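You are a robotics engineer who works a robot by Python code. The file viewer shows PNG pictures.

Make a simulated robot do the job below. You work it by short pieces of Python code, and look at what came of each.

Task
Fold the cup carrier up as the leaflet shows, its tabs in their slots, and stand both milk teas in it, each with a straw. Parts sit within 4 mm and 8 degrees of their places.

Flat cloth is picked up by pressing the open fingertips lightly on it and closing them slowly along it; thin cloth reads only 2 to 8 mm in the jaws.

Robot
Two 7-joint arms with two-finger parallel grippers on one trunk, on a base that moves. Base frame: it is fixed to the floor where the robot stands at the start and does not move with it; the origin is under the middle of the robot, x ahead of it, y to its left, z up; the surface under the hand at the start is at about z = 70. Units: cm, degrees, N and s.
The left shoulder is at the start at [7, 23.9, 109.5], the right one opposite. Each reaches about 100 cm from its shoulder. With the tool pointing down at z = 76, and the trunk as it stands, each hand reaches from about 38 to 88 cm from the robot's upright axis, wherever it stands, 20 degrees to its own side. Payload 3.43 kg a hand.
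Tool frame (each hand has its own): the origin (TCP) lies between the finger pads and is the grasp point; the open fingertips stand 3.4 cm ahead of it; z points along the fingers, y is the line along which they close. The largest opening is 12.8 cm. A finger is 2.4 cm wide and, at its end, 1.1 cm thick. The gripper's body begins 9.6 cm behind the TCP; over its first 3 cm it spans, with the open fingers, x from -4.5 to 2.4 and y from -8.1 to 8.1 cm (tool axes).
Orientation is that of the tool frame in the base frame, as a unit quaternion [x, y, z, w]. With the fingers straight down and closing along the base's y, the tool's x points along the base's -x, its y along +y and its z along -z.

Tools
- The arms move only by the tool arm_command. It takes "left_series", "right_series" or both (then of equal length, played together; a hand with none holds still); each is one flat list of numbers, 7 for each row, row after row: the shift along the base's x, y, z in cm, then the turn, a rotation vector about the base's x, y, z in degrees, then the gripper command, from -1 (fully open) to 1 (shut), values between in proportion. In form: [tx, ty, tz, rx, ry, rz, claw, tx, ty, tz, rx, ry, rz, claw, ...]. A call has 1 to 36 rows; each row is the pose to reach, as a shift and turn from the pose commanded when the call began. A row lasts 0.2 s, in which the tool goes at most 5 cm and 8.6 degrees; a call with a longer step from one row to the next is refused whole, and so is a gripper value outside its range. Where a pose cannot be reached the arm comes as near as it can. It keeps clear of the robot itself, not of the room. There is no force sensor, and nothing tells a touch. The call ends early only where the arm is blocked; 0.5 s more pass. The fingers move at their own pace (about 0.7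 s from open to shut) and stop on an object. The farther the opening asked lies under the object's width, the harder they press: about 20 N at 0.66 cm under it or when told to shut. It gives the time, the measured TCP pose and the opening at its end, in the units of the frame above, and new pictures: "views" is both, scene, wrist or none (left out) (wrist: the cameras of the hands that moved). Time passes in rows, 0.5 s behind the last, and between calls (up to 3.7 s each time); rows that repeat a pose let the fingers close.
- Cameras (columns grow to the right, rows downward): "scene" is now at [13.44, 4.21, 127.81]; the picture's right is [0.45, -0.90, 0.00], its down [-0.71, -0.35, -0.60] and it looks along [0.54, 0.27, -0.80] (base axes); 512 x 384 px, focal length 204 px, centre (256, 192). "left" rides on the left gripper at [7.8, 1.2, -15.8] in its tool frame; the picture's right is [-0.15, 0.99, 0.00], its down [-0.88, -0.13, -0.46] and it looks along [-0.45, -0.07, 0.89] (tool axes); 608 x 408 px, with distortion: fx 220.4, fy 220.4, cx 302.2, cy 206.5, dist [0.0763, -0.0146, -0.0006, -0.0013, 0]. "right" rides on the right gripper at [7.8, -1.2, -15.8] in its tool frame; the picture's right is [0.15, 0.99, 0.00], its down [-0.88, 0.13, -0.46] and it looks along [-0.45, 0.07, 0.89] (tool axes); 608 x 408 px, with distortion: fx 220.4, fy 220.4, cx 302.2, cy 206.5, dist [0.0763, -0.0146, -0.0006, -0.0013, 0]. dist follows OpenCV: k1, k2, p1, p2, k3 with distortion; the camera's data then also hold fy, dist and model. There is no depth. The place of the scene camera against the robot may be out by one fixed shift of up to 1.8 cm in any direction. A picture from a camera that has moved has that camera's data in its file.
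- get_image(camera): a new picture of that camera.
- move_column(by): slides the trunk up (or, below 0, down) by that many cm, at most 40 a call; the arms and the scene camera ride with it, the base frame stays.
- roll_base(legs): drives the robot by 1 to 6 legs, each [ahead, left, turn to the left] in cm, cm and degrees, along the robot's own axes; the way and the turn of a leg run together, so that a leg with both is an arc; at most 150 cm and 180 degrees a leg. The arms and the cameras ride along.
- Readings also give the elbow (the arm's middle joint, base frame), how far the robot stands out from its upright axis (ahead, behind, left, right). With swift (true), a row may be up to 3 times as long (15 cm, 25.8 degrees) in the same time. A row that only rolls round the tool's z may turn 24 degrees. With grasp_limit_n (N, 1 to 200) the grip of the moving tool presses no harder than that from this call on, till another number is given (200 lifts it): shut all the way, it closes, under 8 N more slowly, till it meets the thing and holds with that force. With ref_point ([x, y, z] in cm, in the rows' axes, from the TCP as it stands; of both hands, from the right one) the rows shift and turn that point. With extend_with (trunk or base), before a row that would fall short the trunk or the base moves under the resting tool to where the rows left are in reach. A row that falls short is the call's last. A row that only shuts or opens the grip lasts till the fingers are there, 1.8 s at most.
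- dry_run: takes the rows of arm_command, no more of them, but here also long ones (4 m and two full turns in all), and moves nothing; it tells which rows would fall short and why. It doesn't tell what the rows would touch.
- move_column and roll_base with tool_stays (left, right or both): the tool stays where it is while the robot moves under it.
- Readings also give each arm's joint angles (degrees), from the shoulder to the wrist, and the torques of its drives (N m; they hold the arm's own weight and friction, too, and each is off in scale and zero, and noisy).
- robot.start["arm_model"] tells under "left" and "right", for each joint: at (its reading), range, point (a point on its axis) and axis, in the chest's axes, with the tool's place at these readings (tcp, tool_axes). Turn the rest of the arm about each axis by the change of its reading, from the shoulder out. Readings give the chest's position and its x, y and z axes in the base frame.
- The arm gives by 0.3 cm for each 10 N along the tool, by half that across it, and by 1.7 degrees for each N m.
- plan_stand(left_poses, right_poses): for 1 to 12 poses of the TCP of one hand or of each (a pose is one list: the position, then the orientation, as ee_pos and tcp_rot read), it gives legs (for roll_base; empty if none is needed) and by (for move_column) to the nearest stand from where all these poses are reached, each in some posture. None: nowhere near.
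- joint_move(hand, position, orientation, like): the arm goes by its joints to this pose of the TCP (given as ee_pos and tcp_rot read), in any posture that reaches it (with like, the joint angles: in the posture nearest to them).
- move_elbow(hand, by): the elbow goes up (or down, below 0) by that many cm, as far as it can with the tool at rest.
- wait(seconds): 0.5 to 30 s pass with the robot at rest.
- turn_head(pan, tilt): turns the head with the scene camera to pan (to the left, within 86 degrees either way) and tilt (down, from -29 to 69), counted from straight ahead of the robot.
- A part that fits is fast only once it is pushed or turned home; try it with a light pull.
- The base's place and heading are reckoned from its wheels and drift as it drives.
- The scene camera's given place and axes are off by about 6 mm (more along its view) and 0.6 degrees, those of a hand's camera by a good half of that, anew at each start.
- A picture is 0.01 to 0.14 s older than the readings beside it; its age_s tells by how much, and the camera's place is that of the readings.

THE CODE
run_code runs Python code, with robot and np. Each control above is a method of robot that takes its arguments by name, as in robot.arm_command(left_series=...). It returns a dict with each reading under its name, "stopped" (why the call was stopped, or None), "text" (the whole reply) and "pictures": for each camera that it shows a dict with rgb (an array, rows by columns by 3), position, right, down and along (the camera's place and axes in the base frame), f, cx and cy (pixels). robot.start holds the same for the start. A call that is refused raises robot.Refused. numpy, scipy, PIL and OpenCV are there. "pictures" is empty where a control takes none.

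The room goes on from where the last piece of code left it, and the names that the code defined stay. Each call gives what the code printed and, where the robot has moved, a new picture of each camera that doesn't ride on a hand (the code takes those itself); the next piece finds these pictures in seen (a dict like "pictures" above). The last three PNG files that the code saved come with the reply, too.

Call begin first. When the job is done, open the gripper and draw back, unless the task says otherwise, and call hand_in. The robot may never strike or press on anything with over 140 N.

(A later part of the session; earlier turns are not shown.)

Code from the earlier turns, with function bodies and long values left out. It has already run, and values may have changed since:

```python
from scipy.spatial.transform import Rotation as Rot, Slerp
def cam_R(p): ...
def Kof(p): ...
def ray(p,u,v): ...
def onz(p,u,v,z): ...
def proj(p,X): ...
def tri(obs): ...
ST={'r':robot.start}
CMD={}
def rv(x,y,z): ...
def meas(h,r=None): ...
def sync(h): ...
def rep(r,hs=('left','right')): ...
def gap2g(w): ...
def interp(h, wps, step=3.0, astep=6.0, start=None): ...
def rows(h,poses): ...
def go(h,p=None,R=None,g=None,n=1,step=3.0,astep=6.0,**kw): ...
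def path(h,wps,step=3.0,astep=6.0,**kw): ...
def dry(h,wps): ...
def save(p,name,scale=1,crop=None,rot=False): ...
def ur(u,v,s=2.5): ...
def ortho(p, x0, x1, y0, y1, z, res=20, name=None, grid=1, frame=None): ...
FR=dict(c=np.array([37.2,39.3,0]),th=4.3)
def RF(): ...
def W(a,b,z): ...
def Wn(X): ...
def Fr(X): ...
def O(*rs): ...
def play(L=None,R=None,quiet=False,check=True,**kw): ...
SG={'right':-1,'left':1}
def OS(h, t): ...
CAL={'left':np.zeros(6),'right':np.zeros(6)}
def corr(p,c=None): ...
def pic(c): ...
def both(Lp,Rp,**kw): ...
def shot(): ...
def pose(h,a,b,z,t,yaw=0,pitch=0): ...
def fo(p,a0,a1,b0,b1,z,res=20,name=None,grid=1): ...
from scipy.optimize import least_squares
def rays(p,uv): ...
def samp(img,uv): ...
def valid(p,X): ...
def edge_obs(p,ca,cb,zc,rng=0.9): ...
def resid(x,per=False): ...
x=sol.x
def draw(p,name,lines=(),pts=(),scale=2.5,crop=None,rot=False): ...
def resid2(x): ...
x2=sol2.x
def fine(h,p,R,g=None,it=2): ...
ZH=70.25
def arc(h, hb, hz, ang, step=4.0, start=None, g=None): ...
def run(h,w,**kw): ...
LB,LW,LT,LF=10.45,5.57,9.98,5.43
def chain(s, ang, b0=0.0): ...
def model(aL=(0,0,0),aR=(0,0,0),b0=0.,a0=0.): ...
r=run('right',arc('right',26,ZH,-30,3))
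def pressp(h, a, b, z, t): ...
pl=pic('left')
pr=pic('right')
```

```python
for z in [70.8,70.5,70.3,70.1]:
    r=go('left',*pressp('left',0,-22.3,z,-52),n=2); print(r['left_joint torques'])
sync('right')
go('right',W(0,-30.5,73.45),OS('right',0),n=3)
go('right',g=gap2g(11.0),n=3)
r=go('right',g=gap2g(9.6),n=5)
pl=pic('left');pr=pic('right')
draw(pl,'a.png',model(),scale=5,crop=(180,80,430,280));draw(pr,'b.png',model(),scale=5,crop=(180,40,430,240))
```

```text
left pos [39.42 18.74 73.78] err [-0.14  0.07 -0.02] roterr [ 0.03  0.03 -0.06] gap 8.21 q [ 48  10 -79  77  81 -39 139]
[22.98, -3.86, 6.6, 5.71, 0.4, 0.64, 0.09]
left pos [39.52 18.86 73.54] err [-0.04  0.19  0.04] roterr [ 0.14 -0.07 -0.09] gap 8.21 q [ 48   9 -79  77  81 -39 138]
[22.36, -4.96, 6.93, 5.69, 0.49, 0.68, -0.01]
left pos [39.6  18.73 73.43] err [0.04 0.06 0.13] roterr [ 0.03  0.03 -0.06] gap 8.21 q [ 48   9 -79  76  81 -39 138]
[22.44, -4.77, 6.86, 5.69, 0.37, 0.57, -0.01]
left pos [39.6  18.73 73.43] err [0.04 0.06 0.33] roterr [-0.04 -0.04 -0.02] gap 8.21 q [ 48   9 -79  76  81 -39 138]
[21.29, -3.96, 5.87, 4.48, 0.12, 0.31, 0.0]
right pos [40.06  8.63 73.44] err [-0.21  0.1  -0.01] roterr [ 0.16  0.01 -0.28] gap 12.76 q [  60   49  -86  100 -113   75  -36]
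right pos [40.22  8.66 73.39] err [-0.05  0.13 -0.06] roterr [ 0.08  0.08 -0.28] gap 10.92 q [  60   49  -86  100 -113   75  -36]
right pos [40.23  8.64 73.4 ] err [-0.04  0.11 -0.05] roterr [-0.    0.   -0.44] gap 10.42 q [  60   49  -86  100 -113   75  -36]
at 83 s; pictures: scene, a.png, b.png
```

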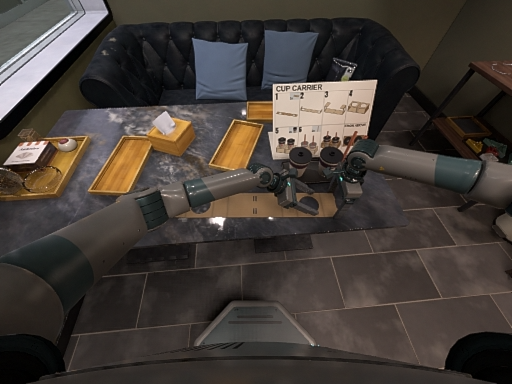

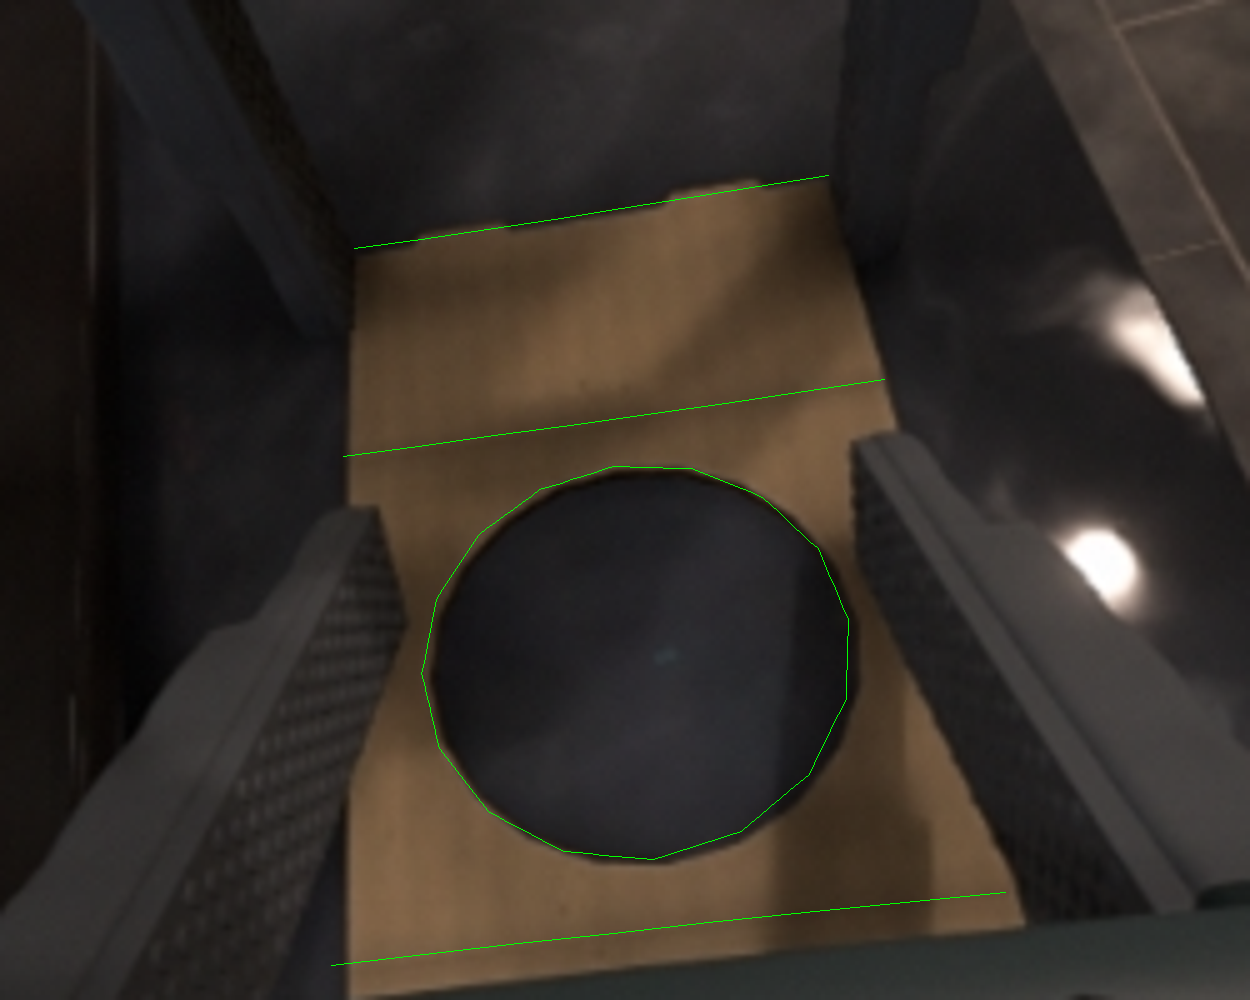

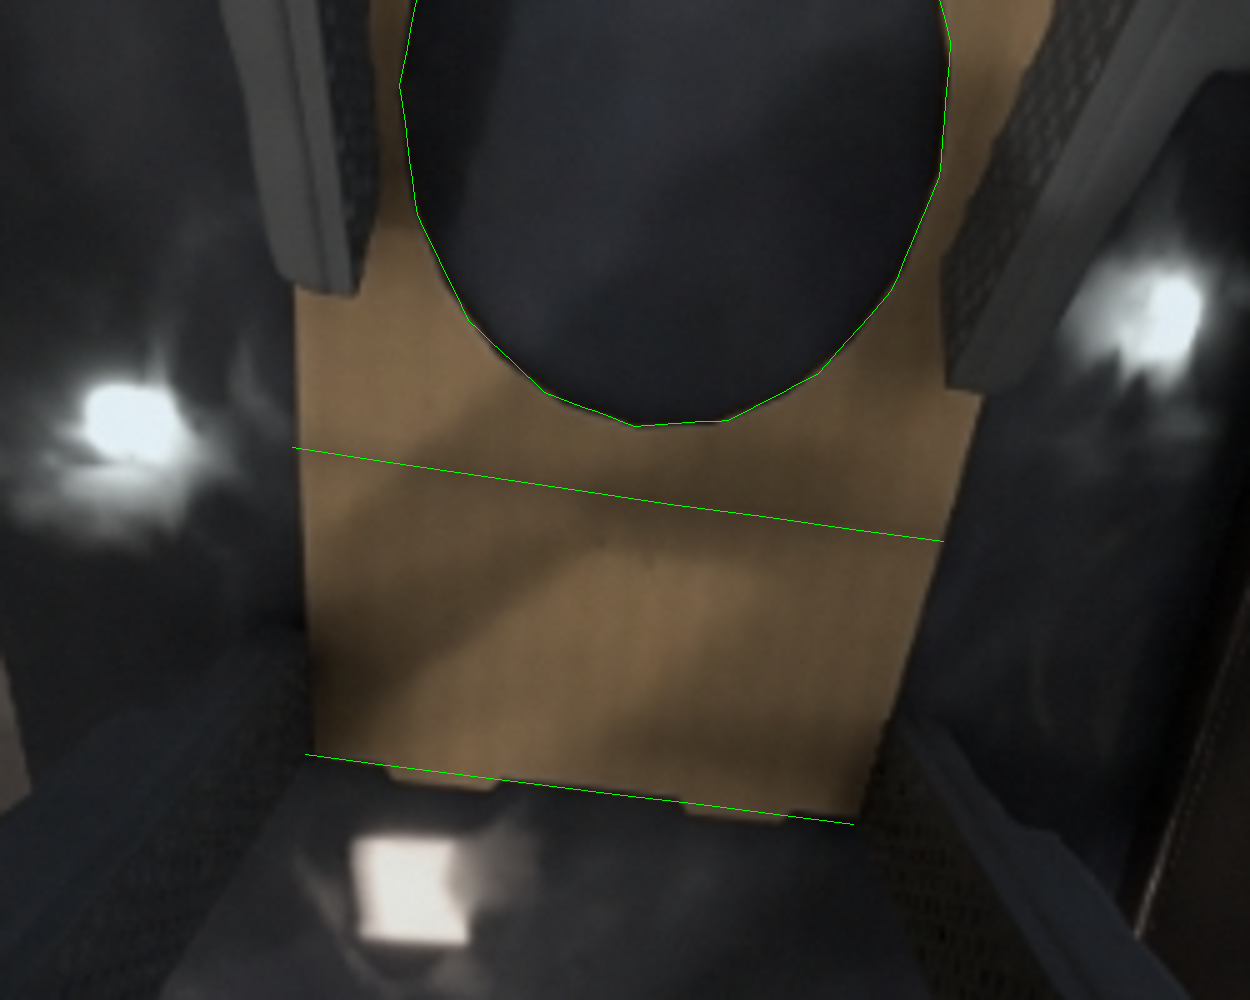

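```python
ZH=70.15
go('left',*pressp('left',0,-22.3,69.95,-52),n=2)
def parc(h,s,hb,hz,piv,ang,rot=0,dr=0,step=4.0):
    # carry the pivot point piv (world) round the crease by ang; the tool turns by rot about it
    st=CMD[h]; c=W(0,s*hb,hz); ax=RF().apply([s,0,0]); n=max(1,int(np.ceil(max(abs(ang),abs(rot))/step))); out=[]
    v=piv-c; va=ax*(v@ax); vr=v-va; r0=np.linalg.norm(vr)
    for i in range(1,n+1):
        t=i/n; D=Rot.from_rotvec(ax*np.radians(ang*t)); E=Rot.from_rotvec(ax*np.radians(rot*t))
        q=c+va+D.apply(vr)*(r0+dr*t)/r0
        out.append((q+E.apply(st['p']-piv),E*st['R'],st['g']))
    return out,q
w,piv=parc('right',-1,26,ZH,W(0,-29.4,70.15),50,rot=0,dr=-0.1)
r=run('right',w)
pl=pic('left');pr=pic('right')
draw(pl,'a.png',model(aR=(0,0,50)),scale=5,crop=(180,80,430,280));draw(pr,'b.png',model(aR=(0,0,50)),scale=5,crop=(180,60,430,260))
```

```text
left pos [39.6  18.77 73.41] err [0.04 0.1  0.46] roterr [-0.23  0.06 -0.17] gap 8.21 q [ 48   9 -78  76  82 -39 137]
right pos [40.05 10.   75.8 ] err [-0.13  0.2  -0.18] roterr [-0.    0.   -0.36] gap 9.55 q [  62   49  -85  103 -112   78  -34]
at 87 s; pictures: scene, a.png, b.png
```

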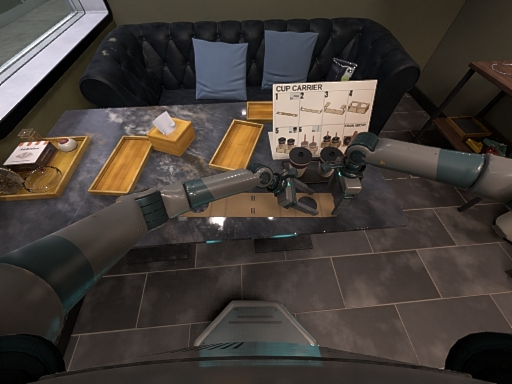

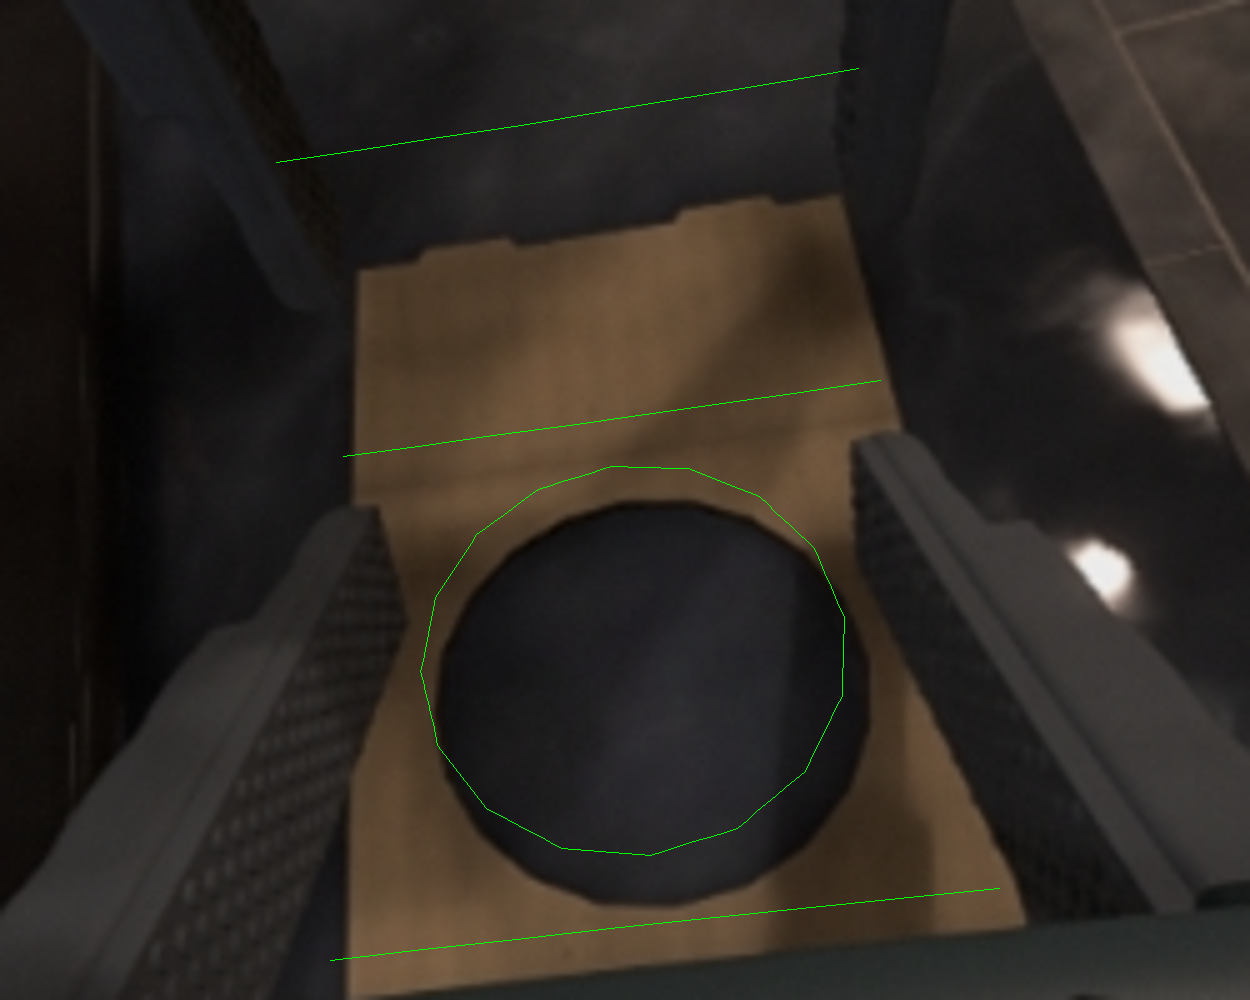

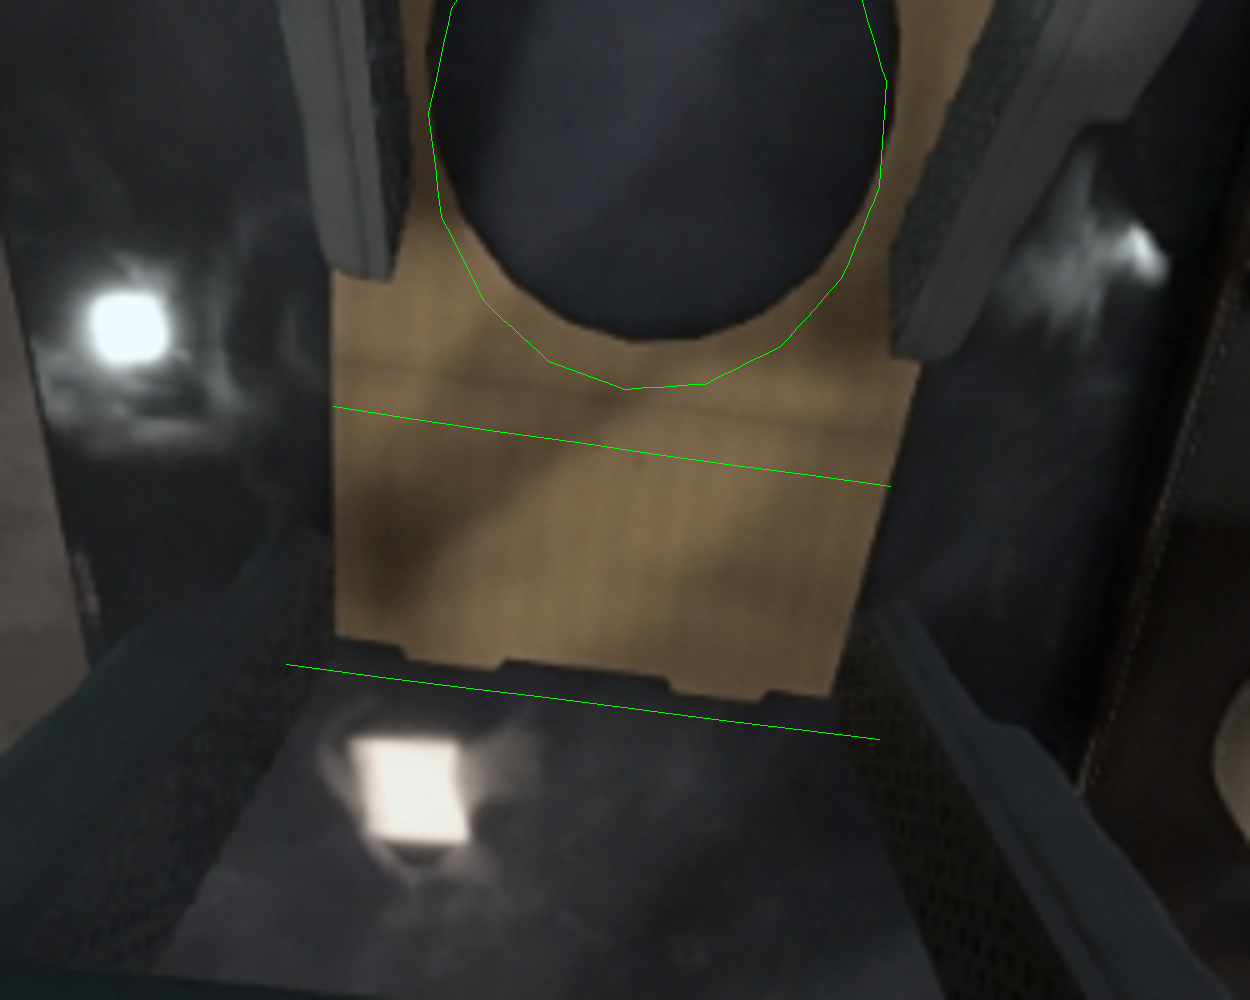

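```python
go('right',g=-1,n=2,quiet=True)
both([(*pressp('left',0,-19,76,-52),-1)],[(W(0,-36,80),OS('right',-30),-1)])
def locate(ps,apply=True,init=(0,0),keys=None,rng=0.9):
    ob=[]
    for p in ps:
        o=[q for q in edge_obs(p,init[0],init[1],70.25,rng) if keys is None or q[0] in keys]
        if o: ob.append((p,np.array([k for k,_ in o]),rays(p,[u for _,u in o])))
    def f(x):
        out=[]
        for q,ks,rr in ob:
            d=rr@cam_R(q); X=q['position']+d*((70.25-q['position'][2])/d[:,2])[:,None]
            Y=rv(0,0,-x[2]).apply(Fr(X)-[x[0],x[1],0]); e=np.zeros(len(ks))
            m=ks=='e+';e[m]=Y[m,0]-5.42
            m=ks=='e-';e[m]=-Y[m,0]-5.42
            for s in (1,-1):
                m=ks=='h%d'%s; e[m]=3.88-np.hypot(Y[m,0],Y[m,1]-s*21.0)
                m=ks=='n%d'%s; e[m]=s*Y[m,1]-31.43
            out.append(e)
        return np.concatenate(out)
    so=least_squares(f,[*init,0],loss='cauchy',f_scale=0.08)
    print('locate',so.x,'n',[len(o[1]) for o in ob],'med',np.median(np.abs(so.fun)))
    if apply: FR['c']=W(so.x[0],so.x[1],0);FR['th']+=so.x[2]
    return so.x
pl=pic('left');pr=pic('right')
locate([pl,pr],init=(0,0.9),keys=['e+','e-','h-1'])
draw(pl,'a.png',model());draw(pr,'b.png',model())
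for t in (-30,-20,-10,0): print(t); dry('left',[(*pressp('left',0,-21,74,t),None),(*pressp('left',0,-21,70,t),None)])
```

```text
left pos [39.27 21.91 79.06] err [-0.06 -0.05  0.06] roterr [ 0.13  0.15 -0.02] gap 12.82 q [ 51  15 -77  87  79 -43 146]
right pos [40.63  3.2  80.03] err [-0.02  0.16  0.03] roterr [ 0.02 -0.09  0.08] gap 12.77 q [ 54  64 -73  94 -78  62 -70]
locate [-0.32  0.93  0.35] n [54, 58] med 0.04720795137521572
-30
every row is in reach
-20
every row is in reach
-10
every row is in reach
0
every row is in reach
at 90 s; pictures: scene, a.png, b.png
```

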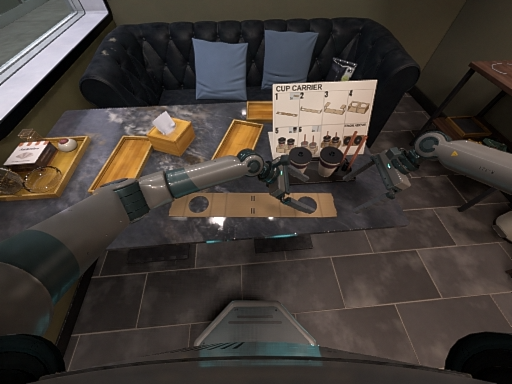

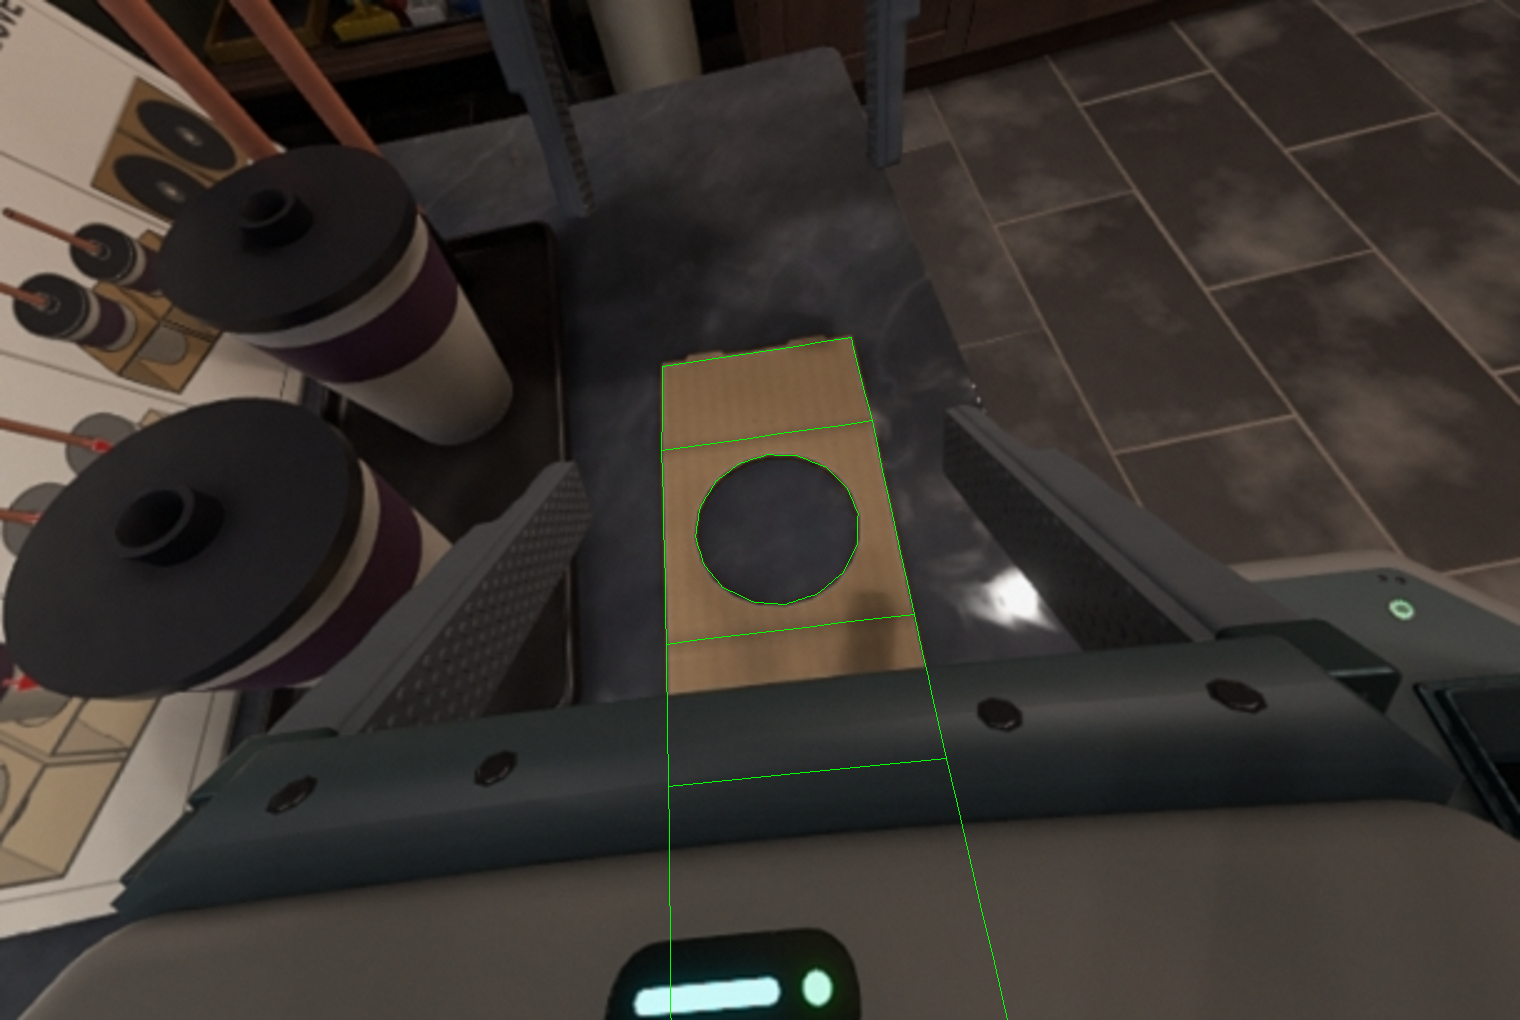

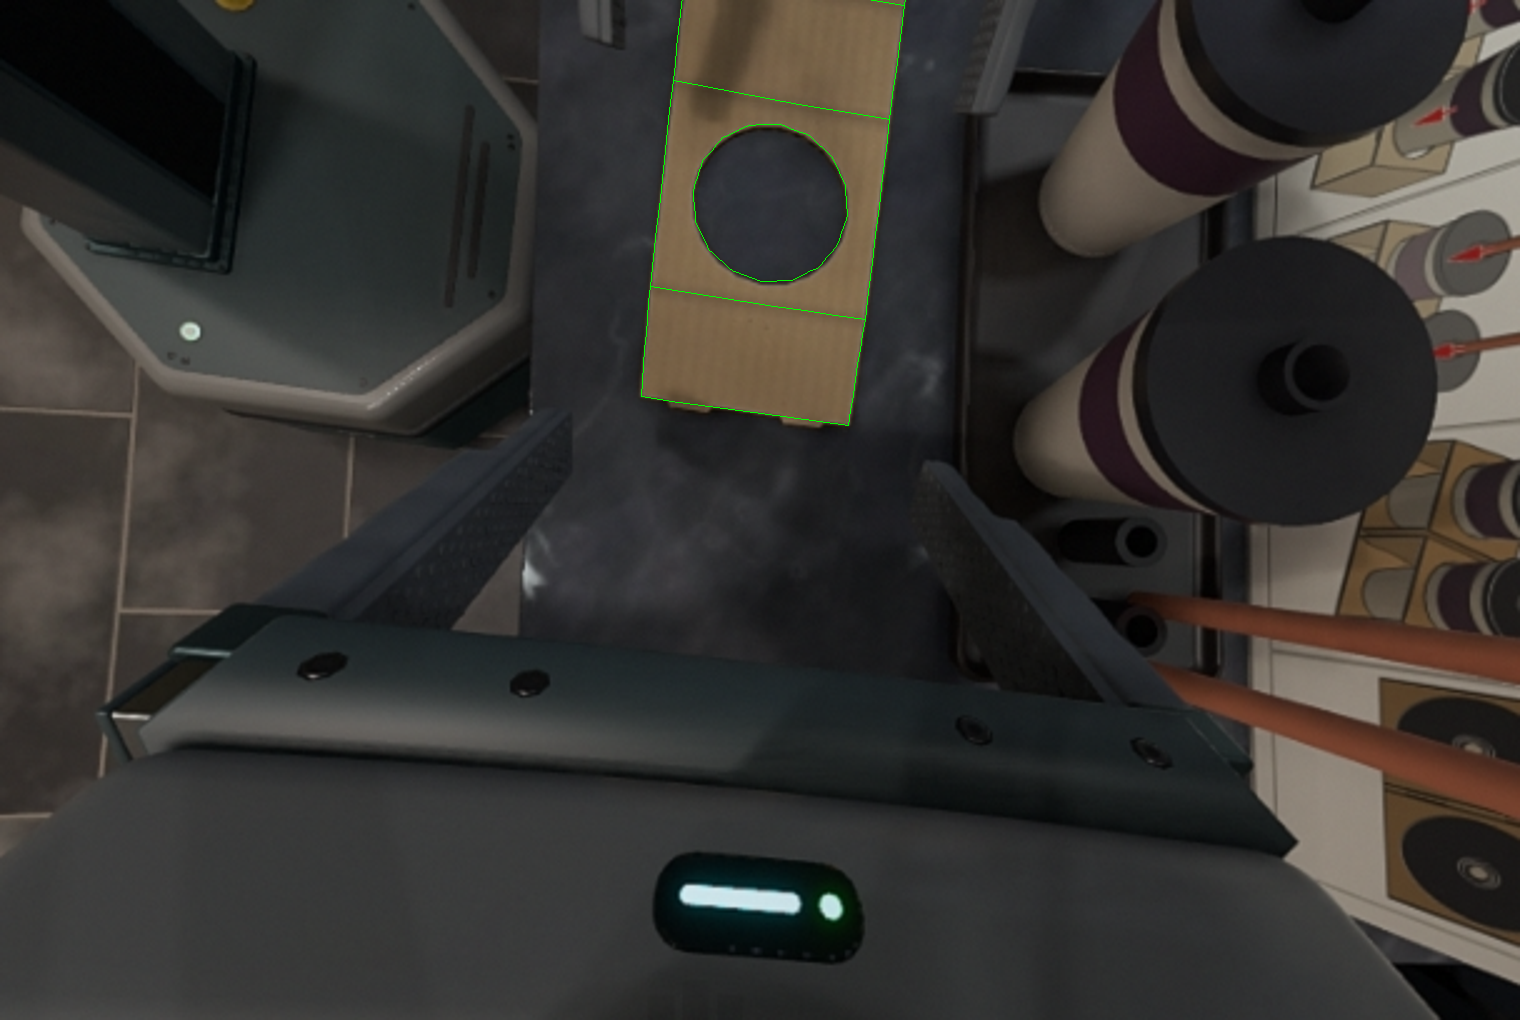

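```python
def pushp(h,a,b,z,t):
    # TCP such that the camera-side fingertip edge is at (a,b,z)
    R=OS(h,t); return W(a,b,z)-R.apply([1.15,0,3.4]),R
both([(W(0,-20,80),OS('left',0),-1),(W(0,-20,75),None,None)],[(*pushp('right',0,-35,76,-60),gap2g(4.4)),(*pushp('right',0,-33,72.7,-60),None)])
fine('left',W(0,-20,74.2),OS('left',0),it=1)
for z in (73.7,73.5,73.35):
    r=go('left',W(0,-20,z),n=2); print(r['left_joint torques'])
print(r['left_elbow'])
pl=pic('left');pr=pic('right')
draw(pl,'a.png',model());draw(pr,'b.png',model())
```

```text
left pos [39.19 20.05 74.98] err [-0.08  0.13 -0.02] roterr [ 0.24  0.09 -0.15] gap 12.82 q [ 67 -10 -95  65  70 -80 168]
right pos [40.52  3.59 73.22] err [-0.01  0.15 -0.18] roterr [0.05 0.35 0.05] gap 4.48 q [  39   54  -64   65  -43   70 -110]
left pos [39.33 19.98 74.2 ] err [0.06 0.06 0.  ] roterr [ 0.08  0.08 -0.23] gap 12.82 q [ 67 -11 -96  64  69 -79 167]
left pos [39.52 19.9  73.62] err [ 0.25 -0.02 -0.08] roterr [0.16 0.01 0.26] gap 12.82 q [ 66 -11 -96  62  69 -79 167]
[24.47, -6.77, 7.0, 2.82, -0.07, -0.05, 0.06]
left pos [39.56 19.94 73.5 ] err [0.29 0.02 0.  ] roterr [0.16 0.01 0.26] gap 12.82 q [ 66 -11 -96  62  69 -79 167]
[24.57, -6.7, 6.46, 2.29, -0.09, -0.03, 0.01]
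left pos [39.49 20.   73.4 ] err [0.22 0.08 0.05] roterr [ 0.08 -0.08  0.26] gap 12.82 q [ 66 -11 -96  62  69 -79 167]
[23.99, -4.84, 5.86, 2.08, 0.01, -0.35, 0.12]
[26.21, 50.64, 104.79]
at 95 s; pictures: scene, a.png, b.png
```

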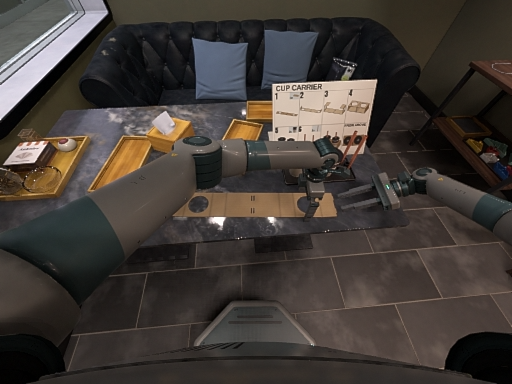

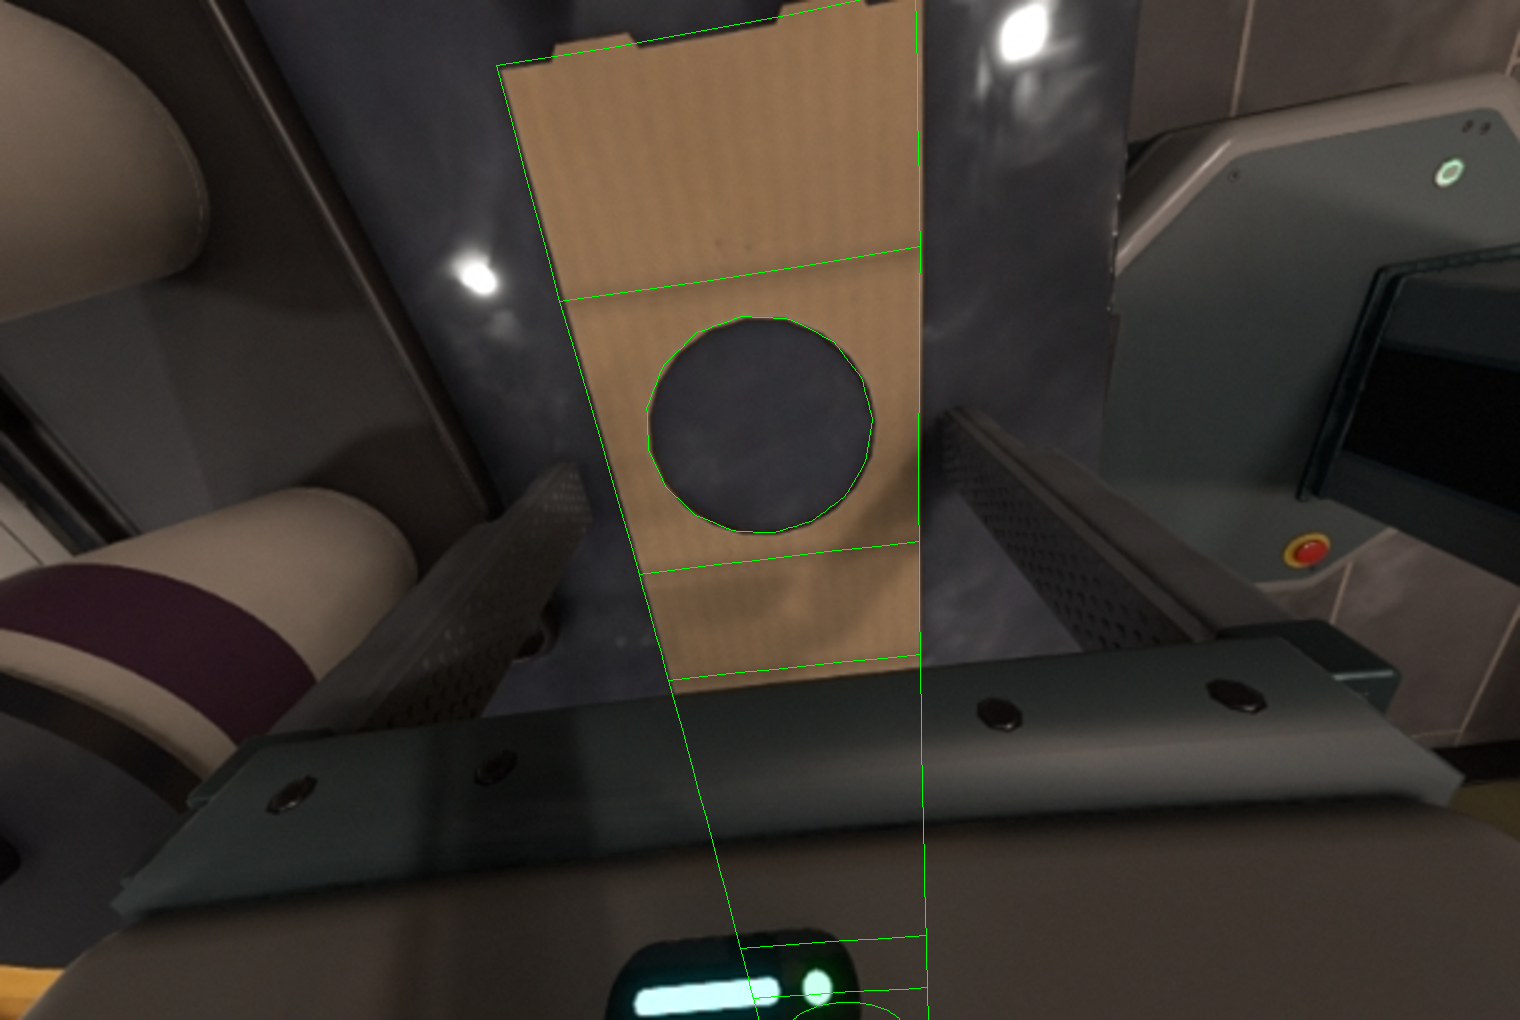

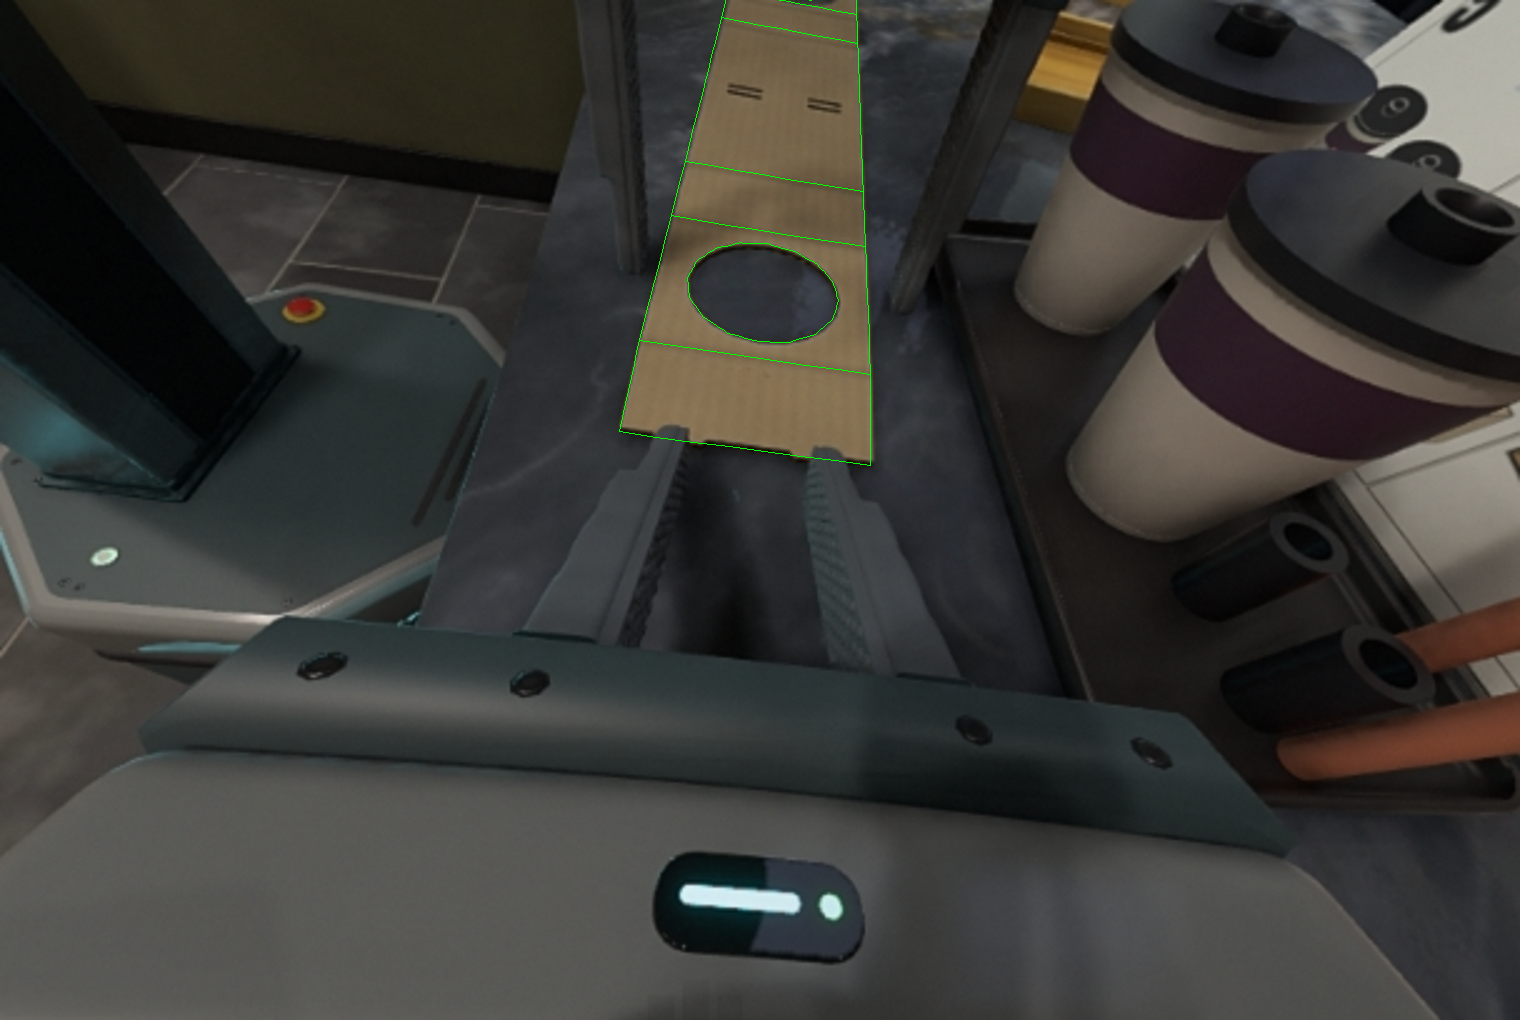

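```python
go('left',W(-0.25,-20,73.4),g=gap2g(11.4),n=3)
go('left',g=gap2g(10.0),n=6,grasp_limit_n=12)
def arc2(h,s,hb,hz,ang,step=3.0):
    st=CMD[h]; c=W(0,s*hb,hz); ax=RF().apply([s,0,0]); n=max(1,int(np.ceil(abs(ang)/step))); out=[]
    for i in range(1,n+1):
        D=Rot.from_rotvec(ax*np.radians(ang*i/n)); out.append((c+D.apply(st['p']-c),D*st['R'],st['g']))
    return out
r=run('left',arc2('left',-1,8,ZH,13,1.5))
pl=pic('left');pr=pic('right')
draw(pl,'a.png',model(aR=(16,-3,0)));draw(pr,'b.png',model(aR=(16,-3,0)))
```

```text
left pos [39.29 20.01 73.51] err [0.26 0.11 0.11] roterr [ 0.25 -0.07  0.42] gap 11.4 q [ 66 -11 -96  63  69 -79 168]
left pos [39.26 20.01 73.54] err [0.23 0.11 0.14] roterr [-0.08  0.08  0.58] gap 10.71 q [ 66 -11 -96  63  69 -79 168]
left pos [39.14 21.03 75.79] err [ 0.19  0.1  -0.23] roterr [ 0.24 -0.    0.53] gap 10.71 q [ 65  -1 -92  76  68 -71 169]
at 100 s; pictures: scene, a.png, b.png
```

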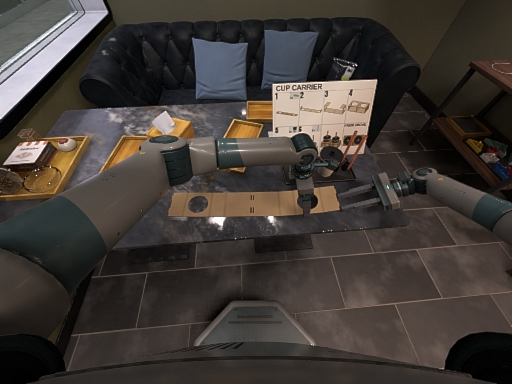

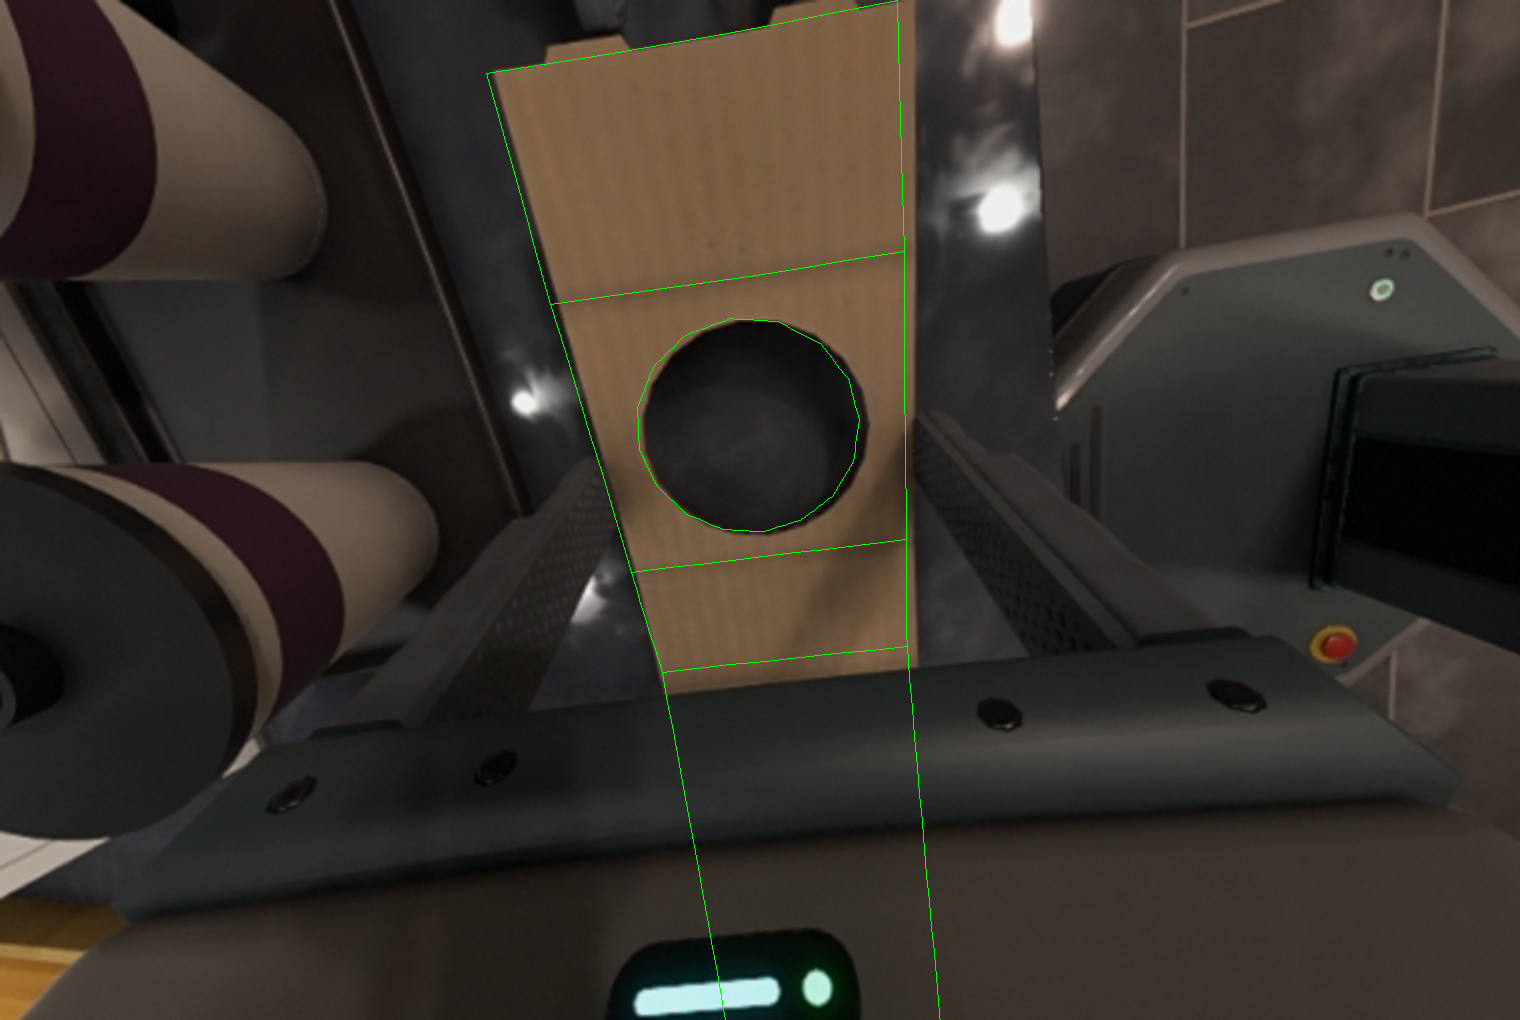

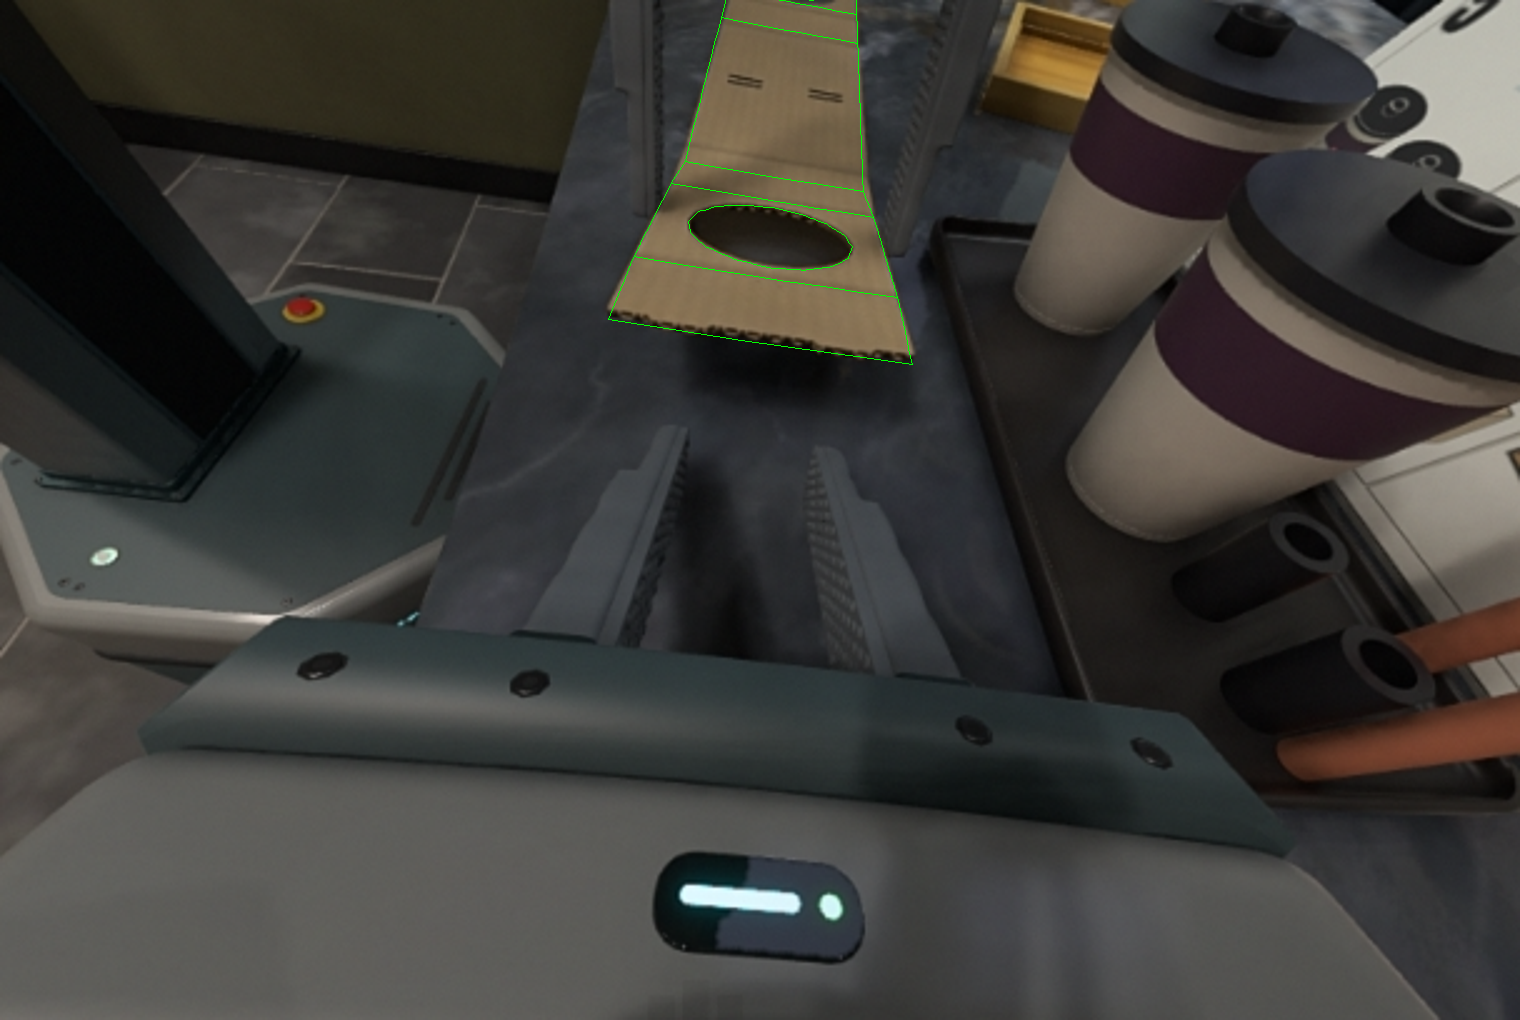

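```python
go('right',*pushp('right',0,-29.0,72.8,-60),step=1.5)
r=run('left',arc2('left',-1,8,ZH,-3,1.5))
go('left',g=-1,n=3)
p,R=pressp('left',0,-21.5,76,-30)
path('left',[(CMD['left']['p']+[0,0,3],None,None),(p,R,None),(None,None,gap2g(8.2),3)])
fine('left',*pressp('left',0,-21.8,74,-30),it=1)
pl=pic('left');pr=pic('right')
draw(pl,'a.png',model(aR=(11,-1,0)));draw(pr,'b.png',model(aR=(11,-1,0)))
```

```text
right pos [40.19  7.57 73.39] err [-0.04  0.14 -0.11] roterr [0.05 0.35 0.05] gap 4.48 q [  39   54  -65   71  -45   64 -106]
left pos [39.07 20.58 75.33] err [ 0.1  -0.06 -0.1 ] roterr [-0.08  0.26  0.49] gap 10.71 q [ 66  -3 -92  74  69 -73 169]
left pos [39.02 20.59 75.29] err [ 0.05 -0.05 -0.14] roterr [0.17 0.01 0.28] gap 12.83 q [ 66  -4 -92  74  68 -73 169]
left pos [39.5  19.01 79.53] err [ 0.16 -0.11  0.01] roterr [0.21 0.14 0.22] gap 8.27 q [ 62   5 -85  84  69 -60 166]
left pos [39.39 18.71 77.37] err [ 0.03 -0.11 -0.15] roterr [-0.28  0.02 -0.18] gap 8.27 q [ 61   4 -86  81  69 -58 164]
at 107 s; pictures: scene, a.png, b.png
```

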